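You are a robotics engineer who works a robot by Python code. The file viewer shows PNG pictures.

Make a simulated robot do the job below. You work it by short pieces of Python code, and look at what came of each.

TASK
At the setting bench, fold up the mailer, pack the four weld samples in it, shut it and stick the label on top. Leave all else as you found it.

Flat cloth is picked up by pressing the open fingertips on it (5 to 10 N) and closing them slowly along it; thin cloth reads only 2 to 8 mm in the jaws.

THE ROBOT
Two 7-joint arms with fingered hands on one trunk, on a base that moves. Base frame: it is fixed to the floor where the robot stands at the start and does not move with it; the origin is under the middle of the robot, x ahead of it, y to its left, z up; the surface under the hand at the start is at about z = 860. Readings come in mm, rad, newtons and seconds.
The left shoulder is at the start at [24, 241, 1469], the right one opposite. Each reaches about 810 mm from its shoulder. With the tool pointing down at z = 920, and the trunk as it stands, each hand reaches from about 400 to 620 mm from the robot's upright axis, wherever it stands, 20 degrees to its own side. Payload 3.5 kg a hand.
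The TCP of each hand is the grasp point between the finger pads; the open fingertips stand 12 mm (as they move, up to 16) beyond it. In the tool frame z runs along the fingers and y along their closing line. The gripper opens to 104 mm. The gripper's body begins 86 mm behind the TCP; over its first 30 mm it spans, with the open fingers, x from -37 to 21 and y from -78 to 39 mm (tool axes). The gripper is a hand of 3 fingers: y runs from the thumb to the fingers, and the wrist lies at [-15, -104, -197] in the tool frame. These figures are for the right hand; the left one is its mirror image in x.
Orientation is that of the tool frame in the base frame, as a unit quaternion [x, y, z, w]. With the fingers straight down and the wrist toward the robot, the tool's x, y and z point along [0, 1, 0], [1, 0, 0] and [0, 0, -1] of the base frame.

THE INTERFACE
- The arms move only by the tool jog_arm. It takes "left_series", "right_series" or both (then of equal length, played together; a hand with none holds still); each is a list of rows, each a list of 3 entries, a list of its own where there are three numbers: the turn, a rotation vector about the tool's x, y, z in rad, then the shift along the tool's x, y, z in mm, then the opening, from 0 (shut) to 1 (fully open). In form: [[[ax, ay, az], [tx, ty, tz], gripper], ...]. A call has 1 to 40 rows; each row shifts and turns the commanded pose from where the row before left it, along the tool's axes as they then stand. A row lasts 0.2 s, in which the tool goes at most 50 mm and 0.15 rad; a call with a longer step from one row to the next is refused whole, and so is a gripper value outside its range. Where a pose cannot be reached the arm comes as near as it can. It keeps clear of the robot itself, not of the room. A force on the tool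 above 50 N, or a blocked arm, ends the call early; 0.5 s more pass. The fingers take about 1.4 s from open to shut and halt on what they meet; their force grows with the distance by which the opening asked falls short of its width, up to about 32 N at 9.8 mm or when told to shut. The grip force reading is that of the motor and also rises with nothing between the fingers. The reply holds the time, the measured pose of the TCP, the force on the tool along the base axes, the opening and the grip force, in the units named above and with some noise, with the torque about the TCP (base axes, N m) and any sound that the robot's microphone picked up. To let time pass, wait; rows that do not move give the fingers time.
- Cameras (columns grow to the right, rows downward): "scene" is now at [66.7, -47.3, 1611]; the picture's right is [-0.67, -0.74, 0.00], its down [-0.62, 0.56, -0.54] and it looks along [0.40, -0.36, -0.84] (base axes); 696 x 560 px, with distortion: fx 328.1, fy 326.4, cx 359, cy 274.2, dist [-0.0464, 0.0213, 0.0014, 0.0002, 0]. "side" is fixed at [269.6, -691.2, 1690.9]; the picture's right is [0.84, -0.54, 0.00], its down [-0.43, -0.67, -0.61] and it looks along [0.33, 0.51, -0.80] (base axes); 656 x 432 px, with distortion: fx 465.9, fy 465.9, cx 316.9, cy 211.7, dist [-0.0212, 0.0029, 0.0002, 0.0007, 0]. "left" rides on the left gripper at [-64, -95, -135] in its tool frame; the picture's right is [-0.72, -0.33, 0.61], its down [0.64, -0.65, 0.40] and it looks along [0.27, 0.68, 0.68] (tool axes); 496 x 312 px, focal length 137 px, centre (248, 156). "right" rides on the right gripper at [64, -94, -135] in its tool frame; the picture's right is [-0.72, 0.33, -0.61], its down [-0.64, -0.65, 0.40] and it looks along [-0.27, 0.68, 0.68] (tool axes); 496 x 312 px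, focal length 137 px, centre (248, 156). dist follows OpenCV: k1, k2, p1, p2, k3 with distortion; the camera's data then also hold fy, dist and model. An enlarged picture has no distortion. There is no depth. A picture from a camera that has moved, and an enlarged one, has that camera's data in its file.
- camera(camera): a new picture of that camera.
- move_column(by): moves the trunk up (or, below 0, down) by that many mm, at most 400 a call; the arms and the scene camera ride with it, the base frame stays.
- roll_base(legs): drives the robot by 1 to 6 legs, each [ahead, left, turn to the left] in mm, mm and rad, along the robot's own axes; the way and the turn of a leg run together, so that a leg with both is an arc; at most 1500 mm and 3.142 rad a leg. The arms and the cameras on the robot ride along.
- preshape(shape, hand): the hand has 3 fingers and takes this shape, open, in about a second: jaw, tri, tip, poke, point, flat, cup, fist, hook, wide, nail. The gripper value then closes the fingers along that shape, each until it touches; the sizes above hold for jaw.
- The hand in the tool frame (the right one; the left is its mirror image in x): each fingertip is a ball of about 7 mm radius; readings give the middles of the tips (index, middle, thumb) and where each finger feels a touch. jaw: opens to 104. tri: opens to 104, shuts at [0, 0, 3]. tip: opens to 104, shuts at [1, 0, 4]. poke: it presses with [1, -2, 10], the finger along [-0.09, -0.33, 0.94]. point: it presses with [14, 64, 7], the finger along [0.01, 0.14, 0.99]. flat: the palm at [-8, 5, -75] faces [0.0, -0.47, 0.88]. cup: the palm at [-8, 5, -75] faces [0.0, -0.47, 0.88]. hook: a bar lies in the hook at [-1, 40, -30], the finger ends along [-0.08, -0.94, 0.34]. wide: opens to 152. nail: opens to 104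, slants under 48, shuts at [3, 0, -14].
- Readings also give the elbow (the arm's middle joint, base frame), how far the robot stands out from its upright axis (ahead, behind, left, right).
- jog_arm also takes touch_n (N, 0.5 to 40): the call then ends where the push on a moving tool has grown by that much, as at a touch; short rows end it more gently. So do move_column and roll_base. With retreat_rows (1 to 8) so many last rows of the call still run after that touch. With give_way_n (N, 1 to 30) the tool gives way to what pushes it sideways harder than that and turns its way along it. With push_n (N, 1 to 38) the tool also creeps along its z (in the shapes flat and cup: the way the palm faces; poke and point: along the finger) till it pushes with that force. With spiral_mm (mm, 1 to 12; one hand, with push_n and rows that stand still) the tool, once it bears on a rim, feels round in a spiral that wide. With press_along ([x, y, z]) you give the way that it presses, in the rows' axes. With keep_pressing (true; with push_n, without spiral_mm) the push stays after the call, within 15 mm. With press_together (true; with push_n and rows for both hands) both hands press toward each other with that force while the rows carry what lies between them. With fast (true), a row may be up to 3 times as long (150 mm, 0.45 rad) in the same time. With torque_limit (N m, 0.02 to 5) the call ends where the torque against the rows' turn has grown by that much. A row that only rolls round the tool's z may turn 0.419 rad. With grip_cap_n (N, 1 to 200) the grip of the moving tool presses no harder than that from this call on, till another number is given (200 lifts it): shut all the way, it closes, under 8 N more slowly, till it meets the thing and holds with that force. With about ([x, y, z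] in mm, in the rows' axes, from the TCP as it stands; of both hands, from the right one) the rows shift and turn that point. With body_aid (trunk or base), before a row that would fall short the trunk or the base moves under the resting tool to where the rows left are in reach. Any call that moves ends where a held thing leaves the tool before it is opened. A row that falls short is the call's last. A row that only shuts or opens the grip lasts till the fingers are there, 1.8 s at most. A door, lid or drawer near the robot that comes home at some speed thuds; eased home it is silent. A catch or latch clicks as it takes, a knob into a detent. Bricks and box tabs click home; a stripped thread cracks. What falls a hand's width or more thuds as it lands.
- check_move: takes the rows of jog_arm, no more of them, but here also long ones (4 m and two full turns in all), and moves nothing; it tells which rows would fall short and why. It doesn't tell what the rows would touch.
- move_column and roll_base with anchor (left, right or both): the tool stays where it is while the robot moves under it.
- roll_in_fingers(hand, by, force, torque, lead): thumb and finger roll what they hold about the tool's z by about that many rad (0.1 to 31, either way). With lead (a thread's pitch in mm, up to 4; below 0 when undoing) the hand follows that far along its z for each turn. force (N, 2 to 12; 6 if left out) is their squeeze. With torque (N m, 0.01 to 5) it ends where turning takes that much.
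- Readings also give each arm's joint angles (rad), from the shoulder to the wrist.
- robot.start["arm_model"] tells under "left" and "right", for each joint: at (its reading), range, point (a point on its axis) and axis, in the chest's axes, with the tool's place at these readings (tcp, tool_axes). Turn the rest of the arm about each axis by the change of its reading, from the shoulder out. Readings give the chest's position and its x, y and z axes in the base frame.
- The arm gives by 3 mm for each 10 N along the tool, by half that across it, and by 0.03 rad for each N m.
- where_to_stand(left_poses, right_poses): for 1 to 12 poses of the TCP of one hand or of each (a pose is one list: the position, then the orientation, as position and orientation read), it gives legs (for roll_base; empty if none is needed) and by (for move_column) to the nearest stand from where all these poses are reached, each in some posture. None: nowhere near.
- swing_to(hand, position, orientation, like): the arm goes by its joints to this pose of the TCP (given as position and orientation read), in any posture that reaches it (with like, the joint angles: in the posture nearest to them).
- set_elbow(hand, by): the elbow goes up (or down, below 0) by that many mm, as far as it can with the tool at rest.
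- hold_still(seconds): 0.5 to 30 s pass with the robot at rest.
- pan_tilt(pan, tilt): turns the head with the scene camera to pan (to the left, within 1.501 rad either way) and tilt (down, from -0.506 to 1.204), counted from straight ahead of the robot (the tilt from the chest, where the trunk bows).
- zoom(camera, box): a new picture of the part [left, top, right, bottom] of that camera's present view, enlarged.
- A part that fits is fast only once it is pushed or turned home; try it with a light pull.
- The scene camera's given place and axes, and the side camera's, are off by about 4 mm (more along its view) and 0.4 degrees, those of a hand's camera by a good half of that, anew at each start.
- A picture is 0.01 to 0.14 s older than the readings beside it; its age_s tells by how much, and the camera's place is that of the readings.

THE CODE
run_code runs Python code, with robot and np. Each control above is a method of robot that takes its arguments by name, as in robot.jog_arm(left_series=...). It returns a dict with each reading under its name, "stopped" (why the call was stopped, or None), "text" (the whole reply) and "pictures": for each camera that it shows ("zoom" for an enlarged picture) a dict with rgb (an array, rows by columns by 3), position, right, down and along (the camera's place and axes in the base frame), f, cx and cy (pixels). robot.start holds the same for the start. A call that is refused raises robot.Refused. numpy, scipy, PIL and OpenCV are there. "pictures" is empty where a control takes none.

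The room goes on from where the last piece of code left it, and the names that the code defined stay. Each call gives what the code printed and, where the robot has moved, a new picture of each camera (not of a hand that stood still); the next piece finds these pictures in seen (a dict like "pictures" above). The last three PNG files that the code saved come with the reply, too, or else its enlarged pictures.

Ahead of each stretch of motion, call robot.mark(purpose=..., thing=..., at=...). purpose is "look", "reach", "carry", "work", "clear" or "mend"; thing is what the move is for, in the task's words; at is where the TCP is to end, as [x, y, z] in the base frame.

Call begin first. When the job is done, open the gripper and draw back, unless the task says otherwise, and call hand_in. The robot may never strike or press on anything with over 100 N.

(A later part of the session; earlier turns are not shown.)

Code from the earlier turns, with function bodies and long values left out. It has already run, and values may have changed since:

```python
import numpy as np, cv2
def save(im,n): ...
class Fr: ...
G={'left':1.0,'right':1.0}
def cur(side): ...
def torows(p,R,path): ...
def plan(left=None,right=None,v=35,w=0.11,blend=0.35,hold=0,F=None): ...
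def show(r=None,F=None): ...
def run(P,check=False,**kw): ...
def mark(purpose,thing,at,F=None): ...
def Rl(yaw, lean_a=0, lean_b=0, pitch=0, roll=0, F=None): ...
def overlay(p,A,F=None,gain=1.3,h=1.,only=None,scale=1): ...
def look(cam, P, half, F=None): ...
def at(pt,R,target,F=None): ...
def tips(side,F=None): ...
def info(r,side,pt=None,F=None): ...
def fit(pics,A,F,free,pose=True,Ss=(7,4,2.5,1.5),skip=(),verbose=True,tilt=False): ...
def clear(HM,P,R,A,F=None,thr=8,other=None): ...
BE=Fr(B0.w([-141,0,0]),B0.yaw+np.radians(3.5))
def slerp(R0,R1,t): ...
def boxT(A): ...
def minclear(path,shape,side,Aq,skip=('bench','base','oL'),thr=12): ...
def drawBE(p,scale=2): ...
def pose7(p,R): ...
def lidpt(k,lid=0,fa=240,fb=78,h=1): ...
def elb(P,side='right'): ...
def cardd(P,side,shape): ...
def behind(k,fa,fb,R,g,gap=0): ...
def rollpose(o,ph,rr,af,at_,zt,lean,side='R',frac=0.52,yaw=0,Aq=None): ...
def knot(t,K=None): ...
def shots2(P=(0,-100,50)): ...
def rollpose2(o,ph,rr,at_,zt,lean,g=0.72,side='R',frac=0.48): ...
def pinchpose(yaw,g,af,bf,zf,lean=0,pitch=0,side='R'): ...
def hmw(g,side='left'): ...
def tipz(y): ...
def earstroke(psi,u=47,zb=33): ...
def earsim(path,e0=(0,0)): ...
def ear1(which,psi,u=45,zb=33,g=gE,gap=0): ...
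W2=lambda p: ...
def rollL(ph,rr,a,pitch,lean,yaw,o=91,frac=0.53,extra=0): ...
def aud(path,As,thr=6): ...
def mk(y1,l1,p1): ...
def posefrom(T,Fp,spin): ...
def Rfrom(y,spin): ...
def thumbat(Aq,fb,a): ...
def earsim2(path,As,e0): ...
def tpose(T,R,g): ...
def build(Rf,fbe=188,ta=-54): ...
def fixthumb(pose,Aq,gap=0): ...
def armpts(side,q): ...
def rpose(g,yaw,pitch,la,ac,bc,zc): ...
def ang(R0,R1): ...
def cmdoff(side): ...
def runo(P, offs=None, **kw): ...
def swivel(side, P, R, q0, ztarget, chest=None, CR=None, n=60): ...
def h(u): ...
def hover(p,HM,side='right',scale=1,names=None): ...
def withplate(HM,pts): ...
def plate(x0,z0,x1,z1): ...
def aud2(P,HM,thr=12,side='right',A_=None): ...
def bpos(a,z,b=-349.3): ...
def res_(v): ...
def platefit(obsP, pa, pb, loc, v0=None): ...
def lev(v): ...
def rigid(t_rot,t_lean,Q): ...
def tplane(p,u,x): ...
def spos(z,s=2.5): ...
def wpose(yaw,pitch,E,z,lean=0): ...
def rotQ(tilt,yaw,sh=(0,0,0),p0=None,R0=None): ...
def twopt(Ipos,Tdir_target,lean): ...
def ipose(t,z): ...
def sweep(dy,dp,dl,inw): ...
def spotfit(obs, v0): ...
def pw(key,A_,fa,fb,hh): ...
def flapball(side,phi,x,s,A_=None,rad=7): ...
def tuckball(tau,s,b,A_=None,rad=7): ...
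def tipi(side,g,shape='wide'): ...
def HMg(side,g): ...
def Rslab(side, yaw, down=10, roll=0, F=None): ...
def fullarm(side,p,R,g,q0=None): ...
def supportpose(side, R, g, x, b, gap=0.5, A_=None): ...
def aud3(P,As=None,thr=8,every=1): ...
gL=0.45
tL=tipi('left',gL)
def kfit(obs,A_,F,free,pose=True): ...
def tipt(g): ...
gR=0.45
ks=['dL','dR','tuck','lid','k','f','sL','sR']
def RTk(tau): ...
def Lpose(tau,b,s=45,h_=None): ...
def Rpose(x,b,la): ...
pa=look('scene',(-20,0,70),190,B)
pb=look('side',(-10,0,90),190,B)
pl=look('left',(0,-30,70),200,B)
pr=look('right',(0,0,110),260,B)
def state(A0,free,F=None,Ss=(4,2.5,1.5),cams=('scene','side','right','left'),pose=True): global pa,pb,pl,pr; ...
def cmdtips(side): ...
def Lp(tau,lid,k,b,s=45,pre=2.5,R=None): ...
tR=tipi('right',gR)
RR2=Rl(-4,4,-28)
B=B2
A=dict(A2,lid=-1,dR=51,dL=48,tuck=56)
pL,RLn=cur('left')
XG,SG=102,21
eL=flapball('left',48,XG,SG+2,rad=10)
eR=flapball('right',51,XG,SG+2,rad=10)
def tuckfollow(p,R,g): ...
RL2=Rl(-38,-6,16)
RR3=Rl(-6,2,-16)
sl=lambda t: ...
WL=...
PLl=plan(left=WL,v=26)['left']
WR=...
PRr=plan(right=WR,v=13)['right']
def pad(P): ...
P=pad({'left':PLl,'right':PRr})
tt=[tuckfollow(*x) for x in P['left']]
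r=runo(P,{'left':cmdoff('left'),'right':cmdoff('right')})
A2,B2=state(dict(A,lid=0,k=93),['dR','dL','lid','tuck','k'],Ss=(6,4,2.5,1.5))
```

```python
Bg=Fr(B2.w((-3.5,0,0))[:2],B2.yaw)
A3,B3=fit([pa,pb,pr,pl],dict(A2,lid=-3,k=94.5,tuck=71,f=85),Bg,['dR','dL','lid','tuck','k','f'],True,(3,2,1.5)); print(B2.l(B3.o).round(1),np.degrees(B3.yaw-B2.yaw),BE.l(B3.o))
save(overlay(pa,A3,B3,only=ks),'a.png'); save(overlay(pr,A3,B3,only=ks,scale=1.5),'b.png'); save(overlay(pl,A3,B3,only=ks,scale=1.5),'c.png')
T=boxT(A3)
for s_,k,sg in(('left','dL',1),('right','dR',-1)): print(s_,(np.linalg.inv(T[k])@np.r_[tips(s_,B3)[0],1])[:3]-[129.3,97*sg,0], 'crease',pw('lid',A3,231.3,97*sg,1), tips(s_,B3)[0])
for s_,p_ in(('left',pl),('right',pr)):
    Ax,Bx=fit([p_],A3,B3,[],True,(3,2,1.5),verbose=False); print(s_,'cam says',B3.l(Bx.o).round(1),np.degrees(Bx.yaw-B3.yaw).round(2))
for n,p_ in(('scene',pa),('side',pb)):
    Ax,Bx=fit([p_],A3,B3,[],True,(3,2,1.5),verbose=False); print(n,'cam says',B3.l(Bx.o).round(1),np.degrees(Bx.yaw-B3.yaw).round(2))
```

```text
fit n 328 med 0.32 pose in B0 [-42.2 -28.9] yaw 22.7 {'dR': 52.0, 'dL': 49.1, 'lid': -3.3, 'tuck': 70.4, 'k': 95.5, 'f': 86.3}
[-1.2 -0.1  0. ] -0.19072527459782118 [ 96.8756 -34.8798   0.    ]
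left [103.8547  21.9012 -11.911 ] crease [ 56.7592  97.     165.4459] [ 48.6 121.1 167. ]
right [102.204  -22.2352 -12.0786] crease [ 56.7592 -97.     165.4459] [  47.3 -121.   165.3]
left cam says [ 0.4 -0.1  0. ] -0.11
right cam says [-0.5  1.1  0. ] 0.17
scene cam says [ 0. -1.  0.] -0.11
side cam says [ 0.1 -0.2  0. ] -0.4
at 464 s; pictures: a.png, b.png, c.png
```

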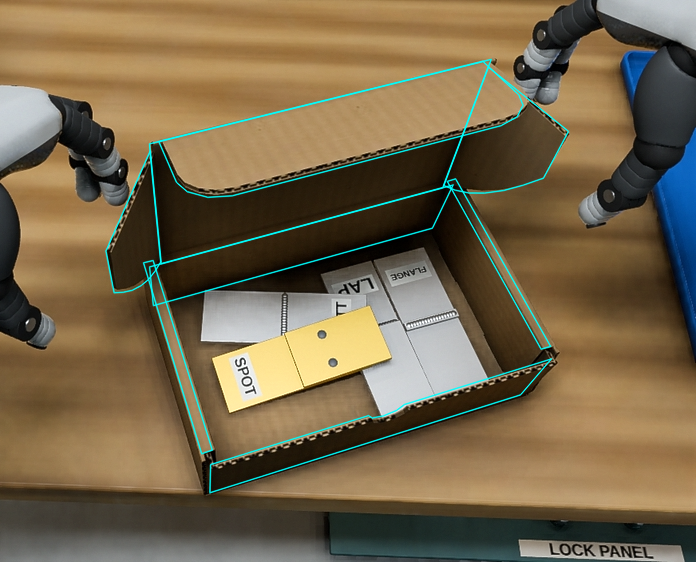

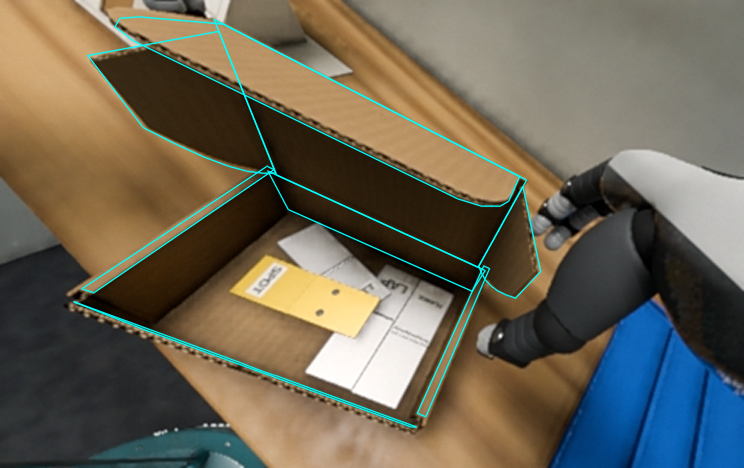

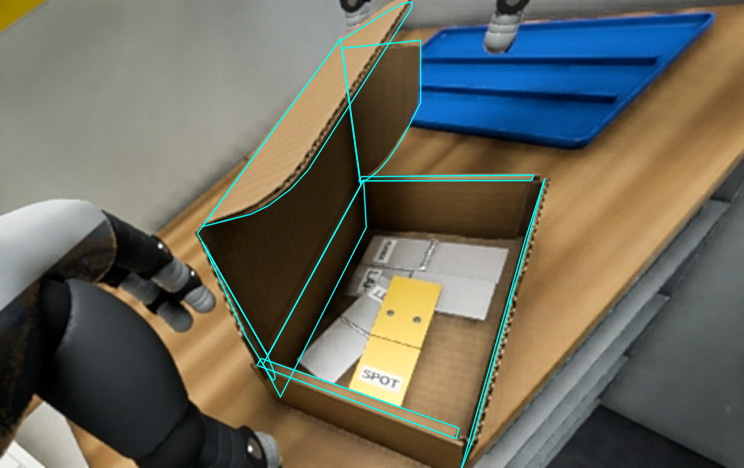

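```python
B=B3; A=dict(A3)
RL2=cur('left')[1]; RR3=cur('right')[1]
sq=[(50,25.5,8),(58,25,6.6),(68,24,6),(78,23,5.4),(88,22,4.8),(95,21.5,4.5),(99,21,4.3)]
P={'left':[(B.w(at(tL,RL2,flapball('left',f_,102,s_,rad=r_))),RL2,gL) for f_,s_,r_ in sq],'right':[(B.w(at(tR,RR3,flapball('right',f_,102,s_,rad=r_))),RR3,gR) for f_,s_,r_ in sq]}
print(flapball('left',99,102,21,rad=4.3))
aud3(P,[dict(A,dL=f_,dR=f_) for f_,_,_ in sq],thr=8,every=3); run(P,check=True)
```

```text
[ 35.2034  98.9496 164.6483]
0 l [ 14. 150. 164.] e0 q4 2.47 q6 -1.47 {'index/dL': 2.3, 'indextip/dL': 0.5} | r [   1. -123.  166.] e0 q4 2.25 q6 -1.45 {'index/dR': 2.4, 'indextip/dR': 0.6}
3 l [  6. 138. 163.] e0 q4 2.47 q6 -1.51 {'index/dL': -0.8, 'indextip/dL': -2.1} | r [  -6. -111.  166.] e0 q4 2.29 q6 -1.47 {'index/dR': -0.2, 'indextip/dR': -2.1}
6 l [  6. 129. 163.] e0 q4 2.45 q6 -1.52 {'index/dL': -2.5, 'index/tuck': 4.1, 'indextip/dL': -3.3, 'middle/dL': 4.8, 'middle/lid': 4.9, 'middletip/dL': 7.9} | r [  -6. -102.  166.] e0 q4 2.31 q6 -1.49 {'index/dR': -1.6, 'index/tuck': 5.2, 'indextip/dR': -3.2}
7 rows; every row is in reach
left fingertips at the last pose, as now bent (base frame): [[455.0, -301.0, 1024.0], [464.0, -287.0, 1019.0], [388.0, -252.0, 1017.0]]
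right fingertips at the last pose, as now bent (base frame): [[470.0, -496.0, 1023.0], [471.0, -512.0, 1018.0], [387.0, -500.0, 1022.0]]
at 464 s; pictures: scene, side
```

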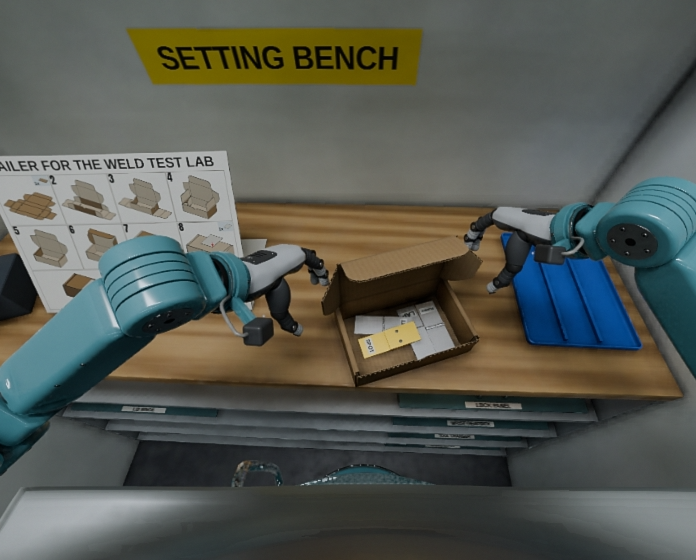

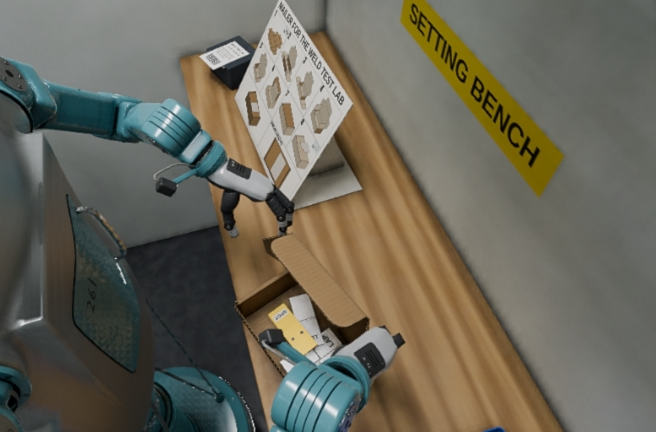

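```python
mark('work','mailer: dust flaps',B.l(P['left'][-1][0]),B)
for s_ in P: P[s_]+=[P[s_][-1]]*2
r=run(P); show(r); info(r,'right'); info(r,'left')
A2,B2=state(dict(A,dL=97,dR=97),['dR','dL','lid','k'],Ss=(4,2.5,1.5))
save(overlay(pa,A2,B2,only=ks),'a.png'); save(overlay(pr,A2,B2,only=ks,scale=1.5),'b.png'); save(overlay(pl,A2,B2,only=ks,scale=1.5),'c.png')
def inflap(A_,F):
    T=boxT(A_); o={}
    for s_,k,sg in(('left','dL',1),('right','dR',-1)): o[s_]=((np.linalg.inv(T[k])@np.r_[tips(s_,F)[0],1])[:3]-[129.3,97*sg,0])*[1,sg,1]
    print({k:v.round(1) for k,v in o.items()}); return o
_=inflap(A2,B2)
```

```text
left_mean force: [-0.47, 7.36, 0.03]
   left_touch: [[-11.5, 51.2, -10.3], -, -]
   right_mean force: [0.03, -5.77, 0.31]
   right_touch: [[10.7, 46.3, 6.6], -, -]
left [  6.5 129.  162.3] F [ 0.7  7.  -0.7] w 68.7 gf 0.1 elb [-68. 495. 195.] q [ 0.51  0.56 -0.79  2.45  0.46 -1.52  0.93]
right [  -6.4 -103.6  164.5] F [ 0.5 -5.4 -0.3] w 69.5 gf 0.1 elb [-338. -261.  207.] q [ 0.39  0.67 -0.36  2.31  0.73 -1.49  0.69]
right tips [[35.3, -101.5, 162.3], [34.5, -117.2, 158.5], [-48.1, -98.0, 160.8]] touch [[10.7, 46.3, 6.6], None, None] meanF [-0.4  -5.76  0.31] 
left tips [[37.1, 99.9, 162.7], [45.8, 112.4, 158.6], [-27.6, 152.6, 156.7]] touch [[-11.5, 51.2, -10.3], None, None] meanF [0.08 7.37 0.03] 
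fit n 309 med 0.33 pose in B0 [-42.  -30.7] yaw 22.43 {'dR': 110.4, 'dL': 104.3, 'lid': -10.8, 'k': 101.4}
shift [-0.5 -1.7  0. ] -0.3 BE [ 97.  -36.7   0. ] 18.9
{'left': array([100.3,  14.2,  -7.6]), 'right': array([99.9, 14.8, -7.3])}
at 466 s; pictures: scene, right, left, side, a.png, b.png, c.png
```

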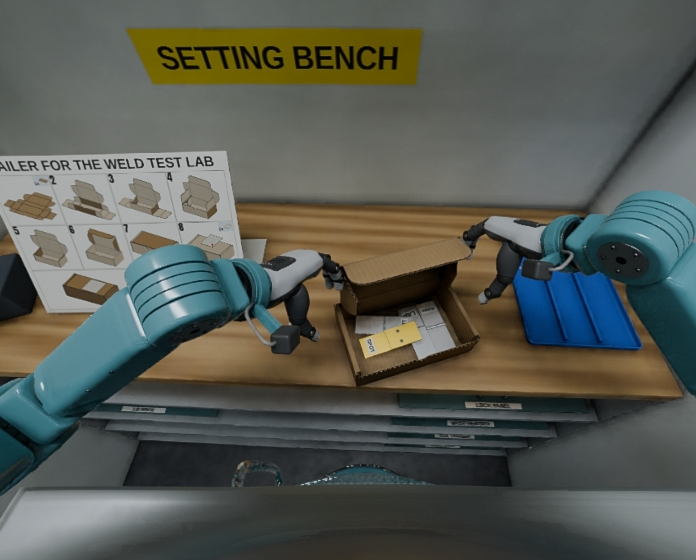

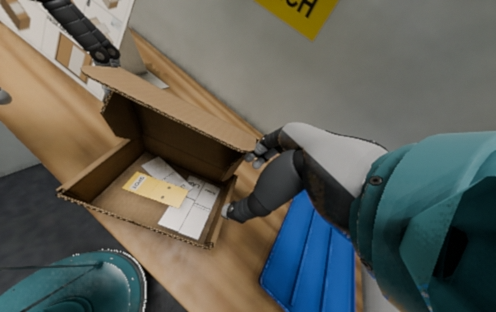

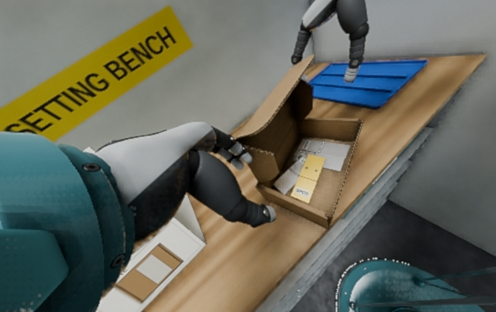

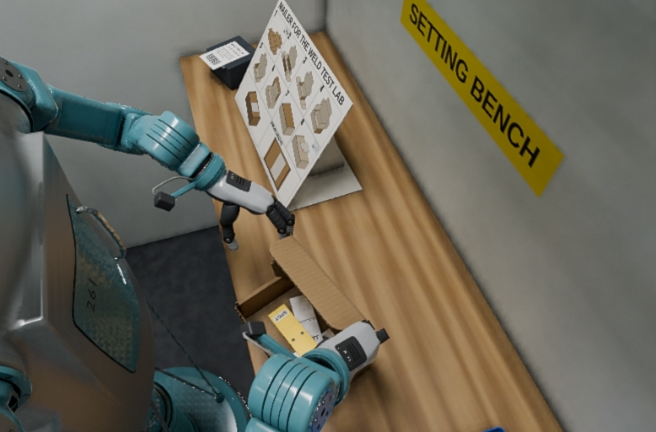

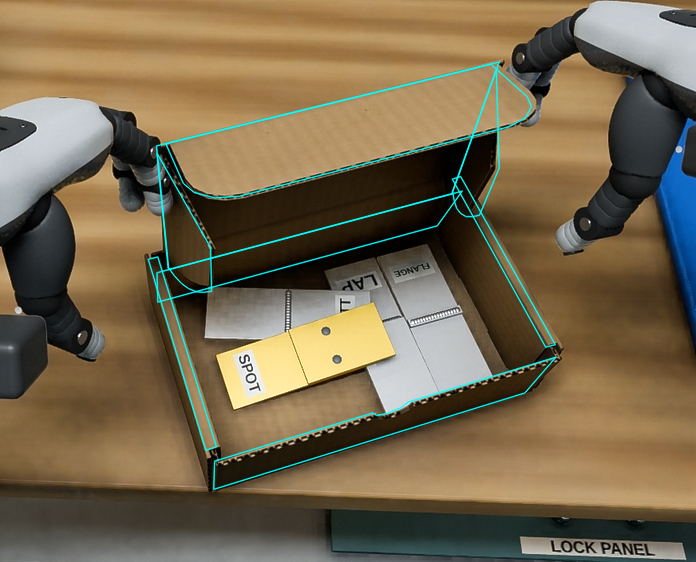

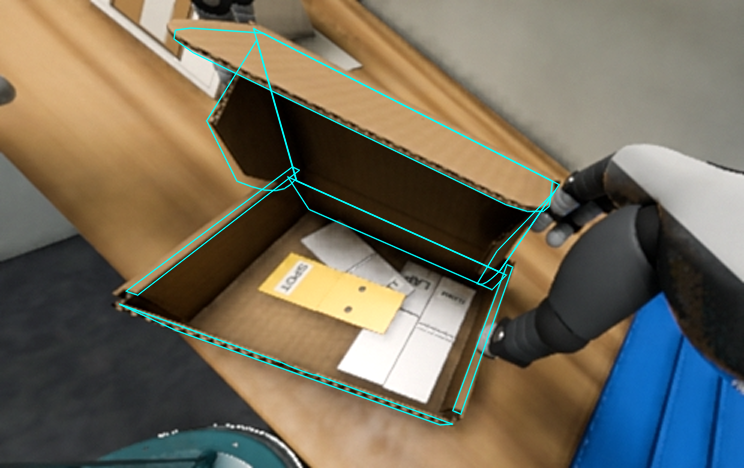

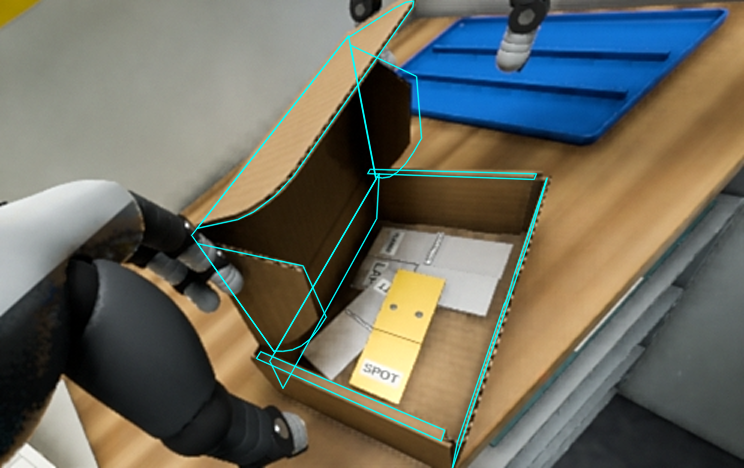

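```python
B=B2; A=dict(A2,k=95.5,lid=-3,dL=107,dR=112)
offL=cmdoff('left'); offR=cmdoff('right'); print((offL@B.R).round(1),(offR@B.R).round(1))
def rigid(P0,R0,F0,F1): return (F1.w(F0.l(P0)),F1.R@F0.R.T@R0)
o1=BE.w((152,-28,0)); y1=BE.yaw+np.radians(-0.5)
n=10; wv=np.ones(n); wv[[0,-1]]=0.4; wv[[1,-2]]=0.8; ts=np.cumsum(wv)/wv.sum()
P={'left':[],'right':[]}
for t in ts:
    Ft=Fr((B.o*(1-t)+o1*t)[:2],B.yaw*(1-t)+y1*t)
    for s_,o in(('left',offL),('right',offR)):
        p,R=cur(s_); p2,R2_=rigid(p+o,R,B,Ft); P[s_].append((p2+[0,0,1.5*min(1,t*4)],R2_,G[s_]))
Bsave=B; aud3(P,thr=-50,every=3)
print(robot.check_move(left_series=torows(cur('left')[0]+offL,cur('left')[1],P['left']),right_series=torows(cur('right')[0]+offR,cur('right')[1],P['right']))['text'])
```

```text
[-1.6 -2.1  0.6] [-0.1  2.6  0.5]
0 l [ 10. 128. 163.] e0 q4 2.43 q6 -1.51 {} | r [  -4. -100.  165.] e0 q4 2.31 q6 -1.50 {}
3 l [ 42. 123. 164.] e0 q4 2.29 q6 -1.39 {} | r [   3. -102.  166.] e0 q4 2.32 q6 -1.56 {}
6 l [ 77. 116. 164.] e0 q4 2.11 q6 -1.29 {} | r [  11. -102.  166.] e0 q4 2.32 q6 -1.62 {}
9 l [102. 110. 164.] e0 q4 1.96 q6 -1.25 {} | r [  17. -102.  166.] e0 q4 2.32 q6 -1.67 {}
every row is in reach
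left fingertips at the last pose, as now bent (base frame): [[542.0, -322.0, 1026.0], [555.0, -312.0, 1021.0], [495.0, -254.0, 1019.0]]
right fingertips at the last pose, as now bent (base frame): [[492.0, -510.0, 1025.0], [487.0, -526.0, 1020.0], [413.0, -486.0, 1023.0]]
at 466 s; pictures: scene, side
```

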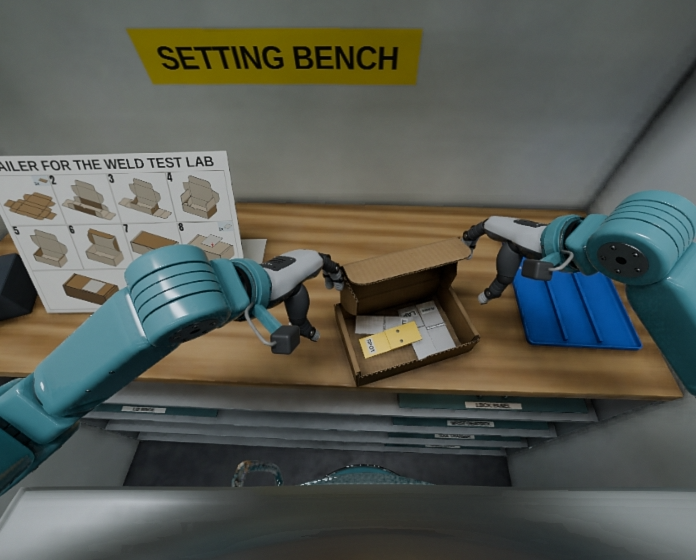

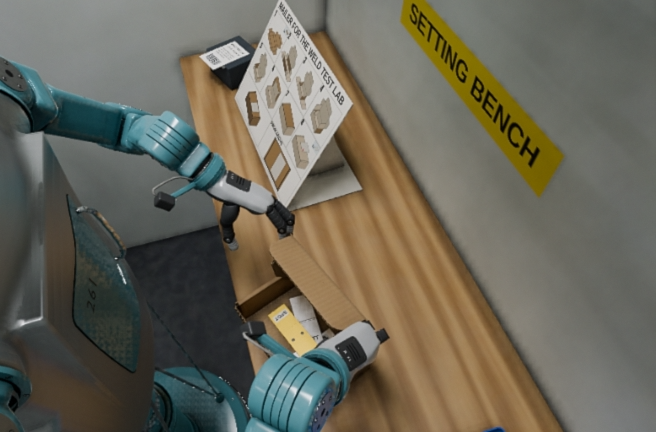

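```python
P={'left':[],'right':[]}
for t in ts:
    Ft=Fr((B.o*(1-t)+o1*t)[:2],B.yaw*(1-t)+y1*t)
    for s_,o,sg in(('left',offL,1),('right',offR,-1)):
        p,R=cur(s_); p2,R2_=rigid(p+o+B.R@np.array([0,sg*2.5*min(1,t*2),0]),R,B,Ft); P[s_].append((p2+[0,0,1.5*min(1,t*4)],R2_,G[s_]))
for s_ in P: P[s_]+=[P[s_][-1]]*2
mark('mend','mailer: slide it back from the bench edge',B.l(P['left'][-1][0]),B)
r=runo(P,{'left':offL,'right':offR}); B=Ft; show(r); info(r,'right'); info(r,'left')
pa=look('scene',(0,0,90),200,B); pb=look('side',(0,0,110),210,B)
save(overlay(pa,A,B,only=ks),'a.png'); save(overlay(pb,A,B,only=ks),'b.png')
```

```text
left_mean force: [0.42, 2.51, -0.17]
   left_touch: [[-9.6, 47.6, 3.4], -, -]
   right_mean force: [-0.93, -1.97, -0.62]
   right_touch: [[10.3, 42.5, 8.7], -, -]
left [  5.3 132.  166.2] F [-0.6  2.8  0.2] w 68.0 gf 0.0 elb [-234.  441.  236.] q [ 0.75  0.57 -0.72  1.96  0.99 -1.25  0.34]
right [  -5.  -102.   166.3] F [ 0.3 -2.3 -1.5] w 68.6 gf 0.0 elb [-265. -332.  193.] q [ 0.44  0.54 -0.44  2.31  0.42 -1.67  0.97]
right tips [[36.6, -99.2, 164.0], [36.0, -114.9, 160.1], [-46.9, -96.9, 162.7]] touch [[10.3, 42.5, 8.7], None, None] meanF [-0.37 -2.15 -0.62] 
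left tips [[34.5, 102.8, 166.8], [44.5, 115.2, 162.7], [-28.6, 155.8, 160.5]] touch [[-9.6, 47.6, 3.4], None, None] meanF [-0.26  2.53 -0.17]
at 469 s; pictures: scene, right, left, side, a.png, b.png
```

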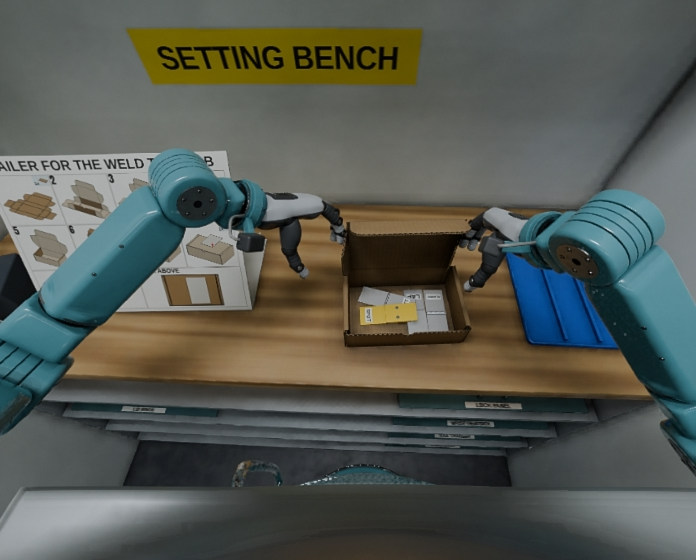

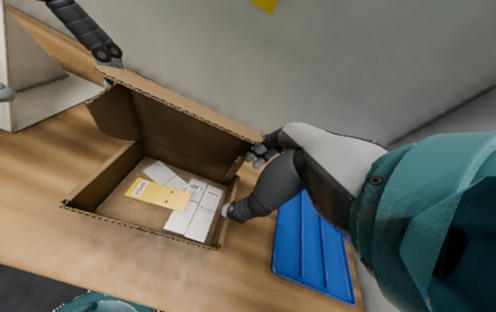

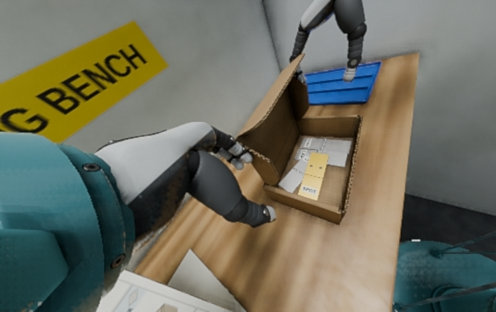

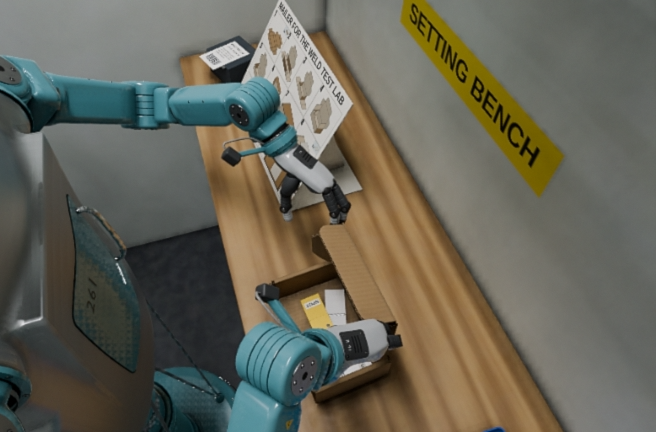

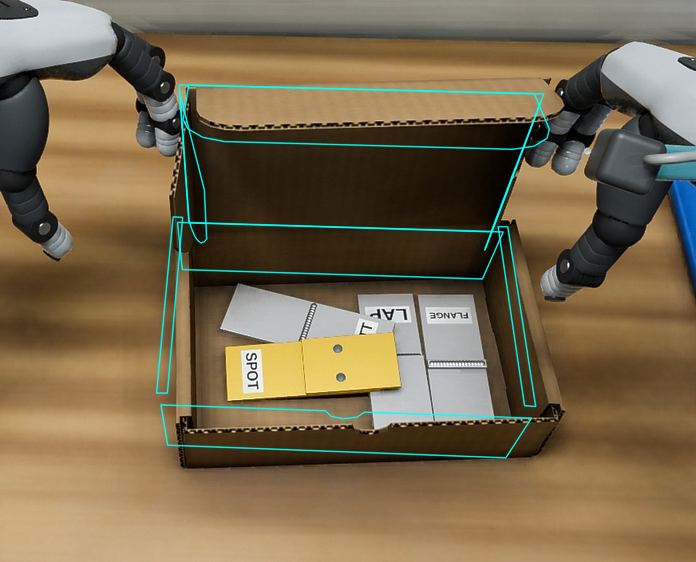

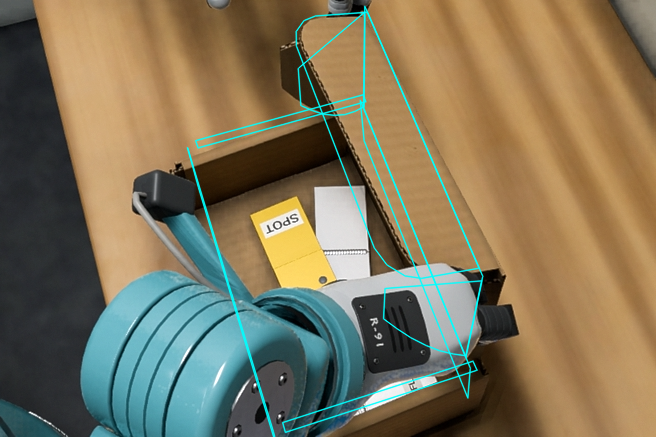

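```python
obs=[(pa,'f',(-129.5,-104.5),(557,420)),(pa,'f',(-66.5,-104.5),(535,455)),(pa,'f',(-129.5,104.5),(179,431)),(pa,'f',(-66.5,104.5),(186,467)),(pa,'lid',(259,97),(183,85)),(pa,'lid',(259,-97),(549,80)),(pa,'dL',(234,150.5),(172,192)),(pa,'tuck',(316.5,0),(375,124)),
(pb,'f',(-129.5,104.5),(171,171)),(pb,'dL',(234,150.5),(282,47)),(pb,'dL',(187,150.5),(283,88)),(pb,'lid',(259,-97),(503,270))]
A2,B2=kfit(obs,dict(A,dL=88,dR=105,lid=-7,k=92),B,['dL','lid','k','tuck'])
pr=look('right',(10,0,110),260,B); pl=look('left',(10,0,100),260,B)
A2,B2=fit([pa,pb,pr,pl],A2,B2,['dL','dR','lid','k','tuck','f'],True,(3,2,1.5)); print(B.l(B2.o).round(1),np.degrees(B2.yaw-B.yaw),BE.l(B2.o),np.degrees(B2.yaw-BE.yaw))
save(overlay(pa,A2,B2,only=ks),'a.png'); save(overlay(pr,A2,B2,only=ks,scale=1.5),'b.png'); save(overlay(pl,A2,B2,only=ks,scale=1.5),'c.png')
_=inflap(A2,B2); print(tips('left',B2)[0],tips('right',B2)[0])
```

```text
res [-2. -1. -6.  2.  2. -1.  0.  1.  1.  1. -2. -2.  0.  1.  4.  0. -0. -2.  0.  1. -0. -1.  1.  2.] {'dL': np.float64(81.8), 'lid': np.float64(0.5), 'k': np.float64(89.2), 'tuck': np.float64(66.3)} [-8.  -7.9  0. ] 4.1
fit n 300 med 0.2 pose in B0 [  5.8 -27.8] yaw 7.28 {'dL': 78.1, 'dR': 107.1, 'lid': -1.0, 'k': 90.5, 'tuck': 66.0, 'f': 87.5}
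[-7.1 -8.8  0. ] 4.2817762976706915 [144.7833 -36.7471   0.    ] 3.7817762976706906
{'left': array([102.9,  18.9,  -6.5]), 'right': array([100. ,  29.7,  -4.4])}
[ 49.9 108.2 166.8] [ 36.8 -93.4 164. ]
at 469 s; pictures: a.png, b.png, c.png
```

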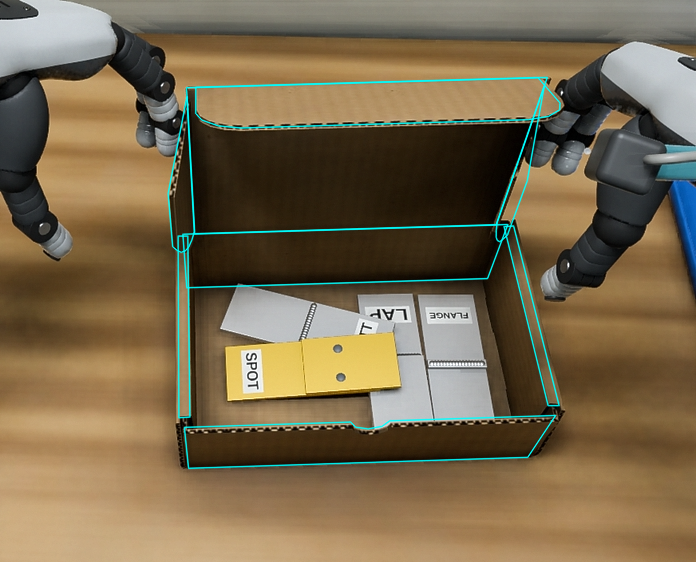

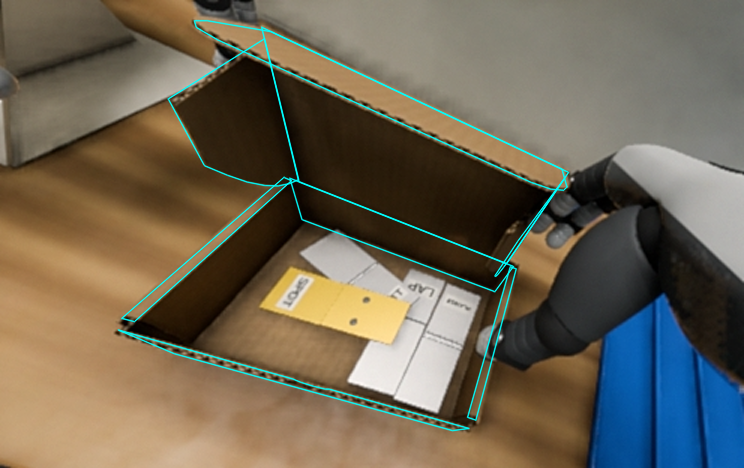

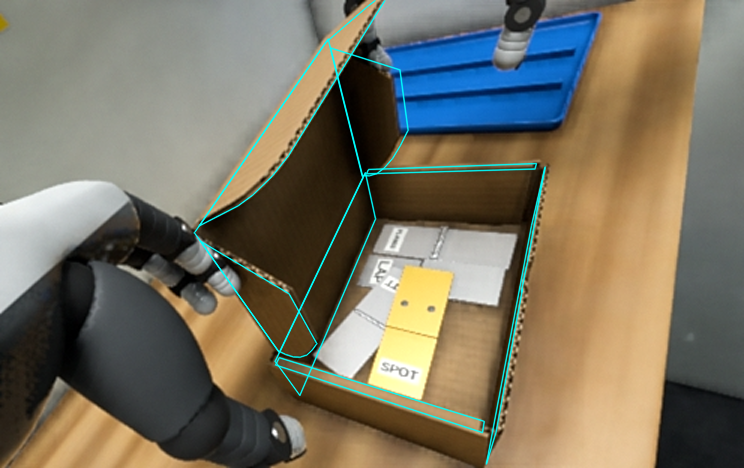

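```python
B=B2; A=dict(A2,dR=57,dL=54,tuck=66)
offL=cmdoff('left'); offR=cmdoff('right')
RLn=cur('left')[1]; RRn=cur('right')[1]
RL3=Rl(-8,2,19); RR4=Rl(2,2,-19); XG=105
eL=flapball('left',54,XG,17.5,rad=9.5); eR=flapball('right',57,XG,17.5,rad=9.5); print(eL,eR)
WL=[(at(tL,slerp(RLn,RL3,.3),flapball('left',56,103,20,rad=8)),slerp(RLn,RL3,.3)),(at(tL,RL3,eL),RL3)]
WR=[(at(tR,slerp(RRn,RR4,.3),flapball('right',85,101,28)),slerp(RRn,RR4,.3)),(at(tR,slerp(RRn,RR4,.7),flapball('right',58,103,24,rad=9)),slerp(RRn,RR4,.7)),(at(tR,RR4,eR),RR4)]
P=plan(left=WL,right=WR,v=9,w=0.12)
for (p_,R_,_),(p2,R2_,_) in zip(P['left'],P['right']): print(B.l(p_+R_@tL).round(1),B.l(p2+R2_@tR).round(1))
aud3({k:v[-1:] for k,v in P.items()},thr=8); run(P,check=True)
```

```text
[ 58.8533 115.7809 168.8615] [  57.8814 -115.3372  168.8698]
[ 51.5 109.7 167.5] [ 37.5 -96.1 164.9]
[ 54.2 113.7 167.1] [  38.5 -101.4  164.9]
[ 56.2 115.4 167.2] [  40.5 -107.4  165.2]
[ 57.5 115.3 167.8] [  44.8 -112.   165.8]
[ 58.3 115.4 168.3] [  49.6 -116.3  166.6]
[ 58.7 115.6 168.7] [  54.8 -116.8  167.9]
[ 58.9 115.8 168.9] [  57.9 -115.3  168.9]
0 l [ 19. 128. 167.] e0 q4 2.17 q6 -1.48 {'index/dL': 3.9, 'indextip/dL': 2.0} | r [  17. -124.  168.] e0 q4 2.19 q6 -1.40 {'index/dR': 4.0, 'indextip/dR': 2.1}
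7 rows; every row is in reach
left fingertips at the last pose, as now bent (base frame): [[553.0, -313.0, 1027.0], [559.0, -298.0, 1022.0], [477.0, -281.0, 1020.0]]
right fingertips at the last pose, as now bent (base frame): [[508.0, -538.0, 1029.0], [507.0, -554.0, 1023.0], [425.0, -531.0, 1024.0]]
at 469 s; pictures: scene, side
```

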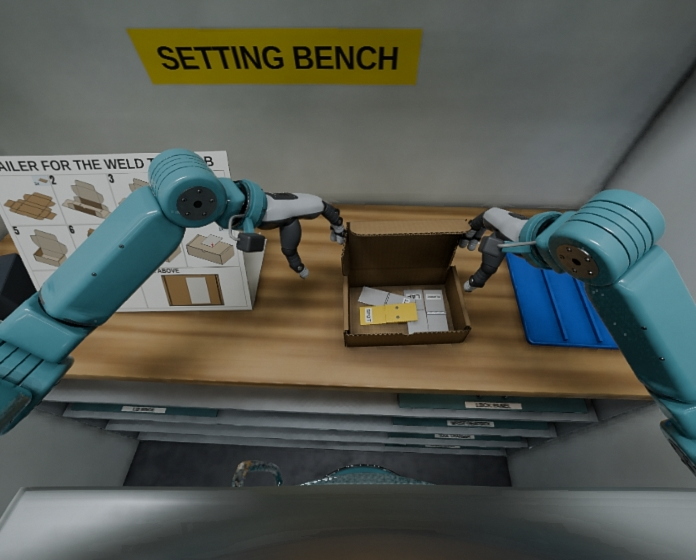

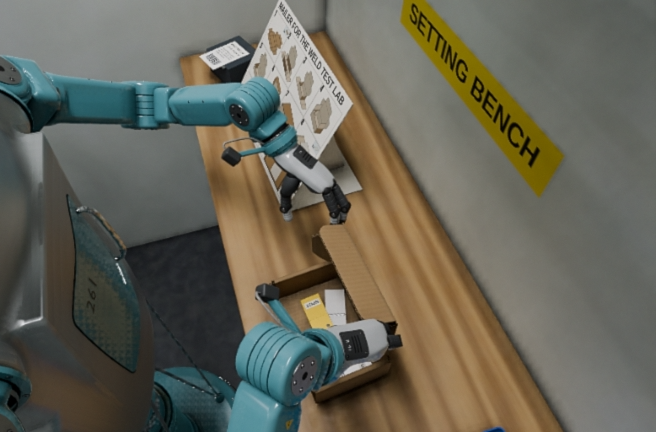

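```python
mark('mend','mailer: dust flaps',WL[-1][0],B)
r=runo(P,{'left':offL,'right':offR}); show(r); info(r,'right'); info(r,'left')
A2,B2=state(dict(A),['dR','dL','lid','tuck'],Ss=(4,2.5,1.5))
save(overlay(pa,A2,B2,only=ks),'a.png'); save(overlay(pr,A2,B2,only=ks,scale=1.5),'b.png'); save(overlay(pl,A2,B2,only=ks,scale=1.5),'c.png')
_=inflap(A2,B2); print(tips('left',B2)[0],tips('right',B2)[0],pw('lid',A2,129.3+105,97,1))
for n,p_ in(('left',pl),('right',pr),('scene',pa),('side',pb)):
    Ax,Bx=fit([p_],A2,B2,[],True,(3,2,1.5),verbose=False); print(n,'cam says',B2.l(Bx.o).round(1),np.degrees(Bx.yaw-B2.yaw).round(2))
```

```text
left [ 19.6 127.3 166.5] F [ 0.3 -0.   0.2] w 68.1 gf 0.2 elb [-209.  432.  202.] q [ 0.63  0.44 -0.74  2.17  0.41 -1.49  1.  ]
right [  18.  -123.2  168.8] F [ 1.3 -0.   0.3] w 68.6 gf 0.0 elb [-301. -338.  210.] q [ 0.4   0.67 -0.3   2.19  0.72 -1.4   0.7 ]
right tips [[58.9, -115.1, 168.7], [60.6, -130.6, 164.1], [-24.0, -123.3, 163.3]] touch None meanF None 
left tips [[59.2, 115.7, 167.4], [62.1, 131.1, 162.5], [-21.6, 131.7, 160.8]] touch None meanF None 
fit n 342 med 0.13 pose in B0 [  7.4 -26.8] yaw 7.95 {'dR': 61.6, 'dL': 53.3, 'lid': 1.8, 'tuck': 65.8}
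shift [1.8 0.8 0. ] 0.7 BE [146.5 -35.8   0. ] 4.4
{'left': array([103.8,  12.6, -11.1]), 'right': array([105.2,  14.5, -13.5])}
[ 58.8 114.2 167.4] [  55.8 -116.6  168.7] [ 61.6529  97.     168.7097]
left cam says [0.1 0.4 0. ] -0.15
right cam says [-0.   0.9  0. ] 0.12
scene cam says [ 0.  -0.6  0. ] 0.27
side cam says [-0.5 -0.2  0. ] 0.21
at 470 s; pictures: scene, right, left, side, a.png, b.png, c.png
```

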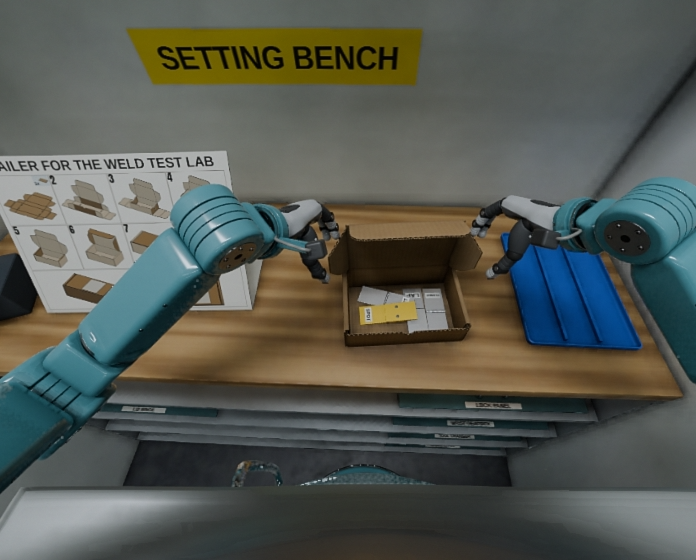

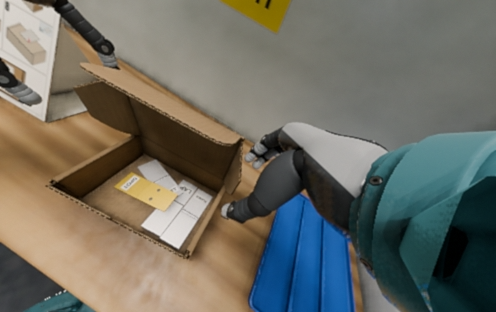

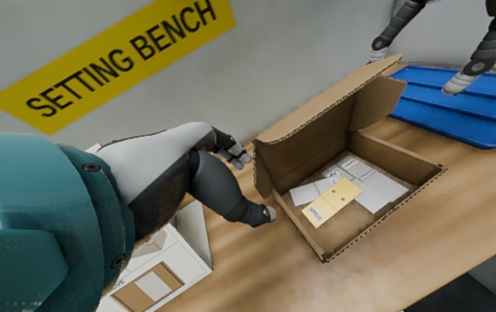

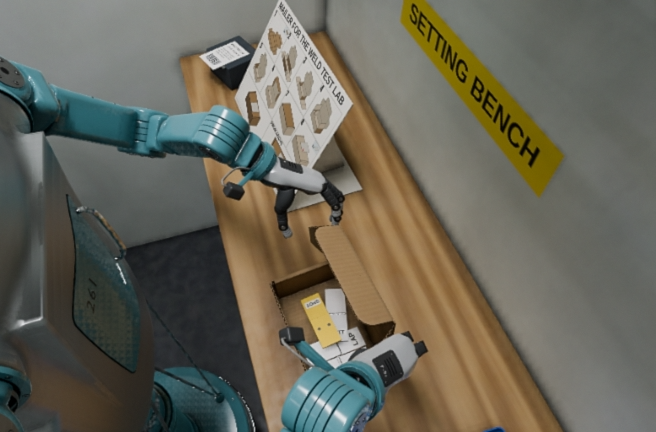

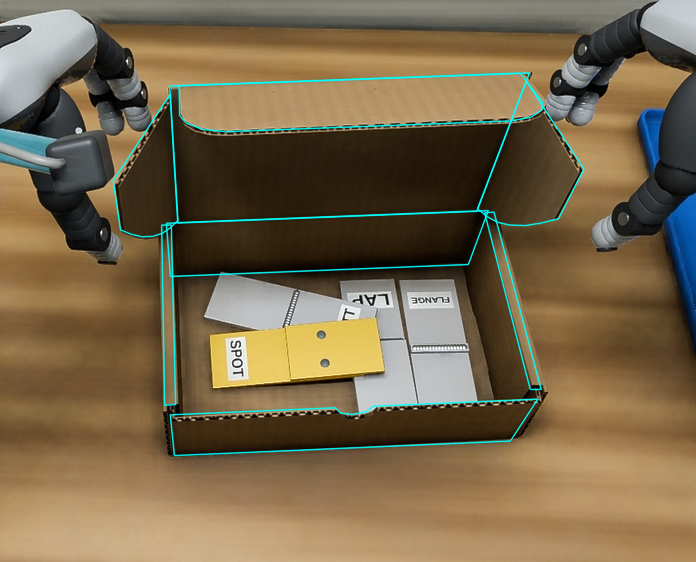

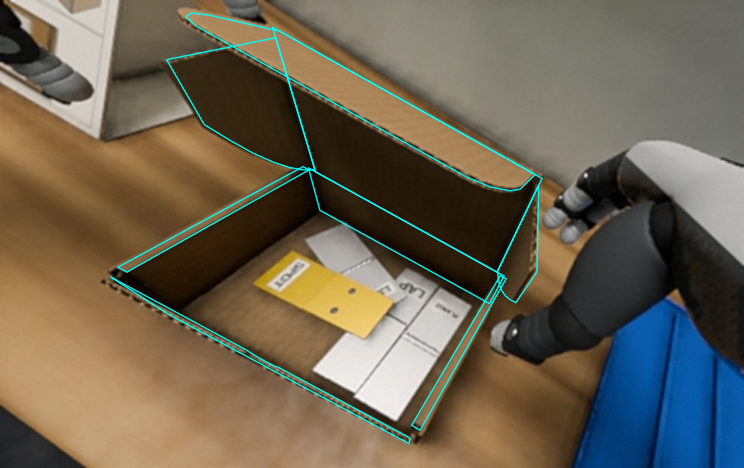

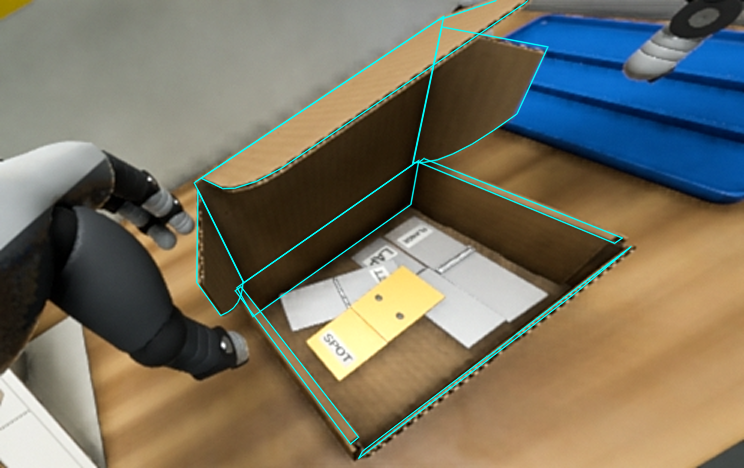

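```python
B=B2; A=dict(A2)
sqL=[(53,17.5,8),(63,16.5,6.6),(75,15.2,6.1),(86,14,5.7),(92,13.4,5.4)]
sqR=[(58,16.5,8.5),(65,16,6.7),(76,14.8,6.2),(87,13.6,5.8),(93,13,5.5)]
P={'left':[(B.w(at(tL,RL3,flapball('left',f_,XG,s_,rad=r_))),RL3,gL) for f_,s_,r_ in sqL],'right':[(B.w(at(tR,RR4,flapball('right',f_,XG,s_,rad=r_))),RR4,gR) for f_,s_,r_ in sqR]}
for s_ in P: P[s_]+=[P[s_][-1]]*2
mark('work','mailer: dust flaps',B.l(P['left'][-1][0]),B)
r=run(P); show(r); info(r,'right'); info(r,'left')
A2,B2=state(dict(A,dL=92,dR=93),['dR','dL','lid'],Ss=(4,2.5,1.5))
save(overlay(pa,A2,B2,only=ks),'a.png'); save(overlay(pr,A2,B2,only=ks,scale=1.5),'b.png'); save(overlay(pl,A2,B2,only=ks,scale=1.5),'c.png')
gp=inflap(A2,B2)
```

```text
left_mean force: [0.37, 4.02, -0.14]
   left_touch: [[-9.3, 42.9, 8.8], -, -]
   right_mean force: [-1.14, -4.05, 0.53]
   right_touch: [[10.0, 42.4, 10.0], -, -]
left [  8.4 119.1 165.5] F [-0.5  4.5  0.9] w 67.7 gf 0.0 elb [-205.  428.  201.] q [ 0.64  0.43 -0.78  2.19  0.39 -1.52  1.03]
right [   6.5 -112.7  166.2] F [-0.  -4.4  0.9] w 70.0 gf 0.0 elb [-305. -330.  205.] q [ 0.39  0.65 -0.32  2.23  0.67 -1.43  0.74]
right tips [[47.5, -105.4, 166.1], [48.9, -120.9, 161.4], [-35.5, -112.0, 160.8]] touch [[10.0, 42.4, 10.0], None, None] meanF [-0.39 -4.19  0.53] 
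left tips [[48.1, 108.0, 165.9], [50.9, 122.3, 161.5], [-32.8, 124.0, 159.9]] touch [[-9.3, 42.9, 8.8], None, None] meanF [-0.37  4.02 -0.14] 
fit n 313 med 0.08 pose in B0 [  7.8 -27. ] yaw 8.32 {'dR': 88.4, 'dL': 85.5, 'lid': 3.0}
shift [ 0.3 -0.3  0. ] 0.4 BE [146.9 -36.1   0. ] 4.8
{'left': array([103. ,  12.2,  -9.1]), 'right': array([103.3,  13.5,  -7. ])}
at 473 s; pictures: scene, right, left, side, a.png, b.png, c.png
```

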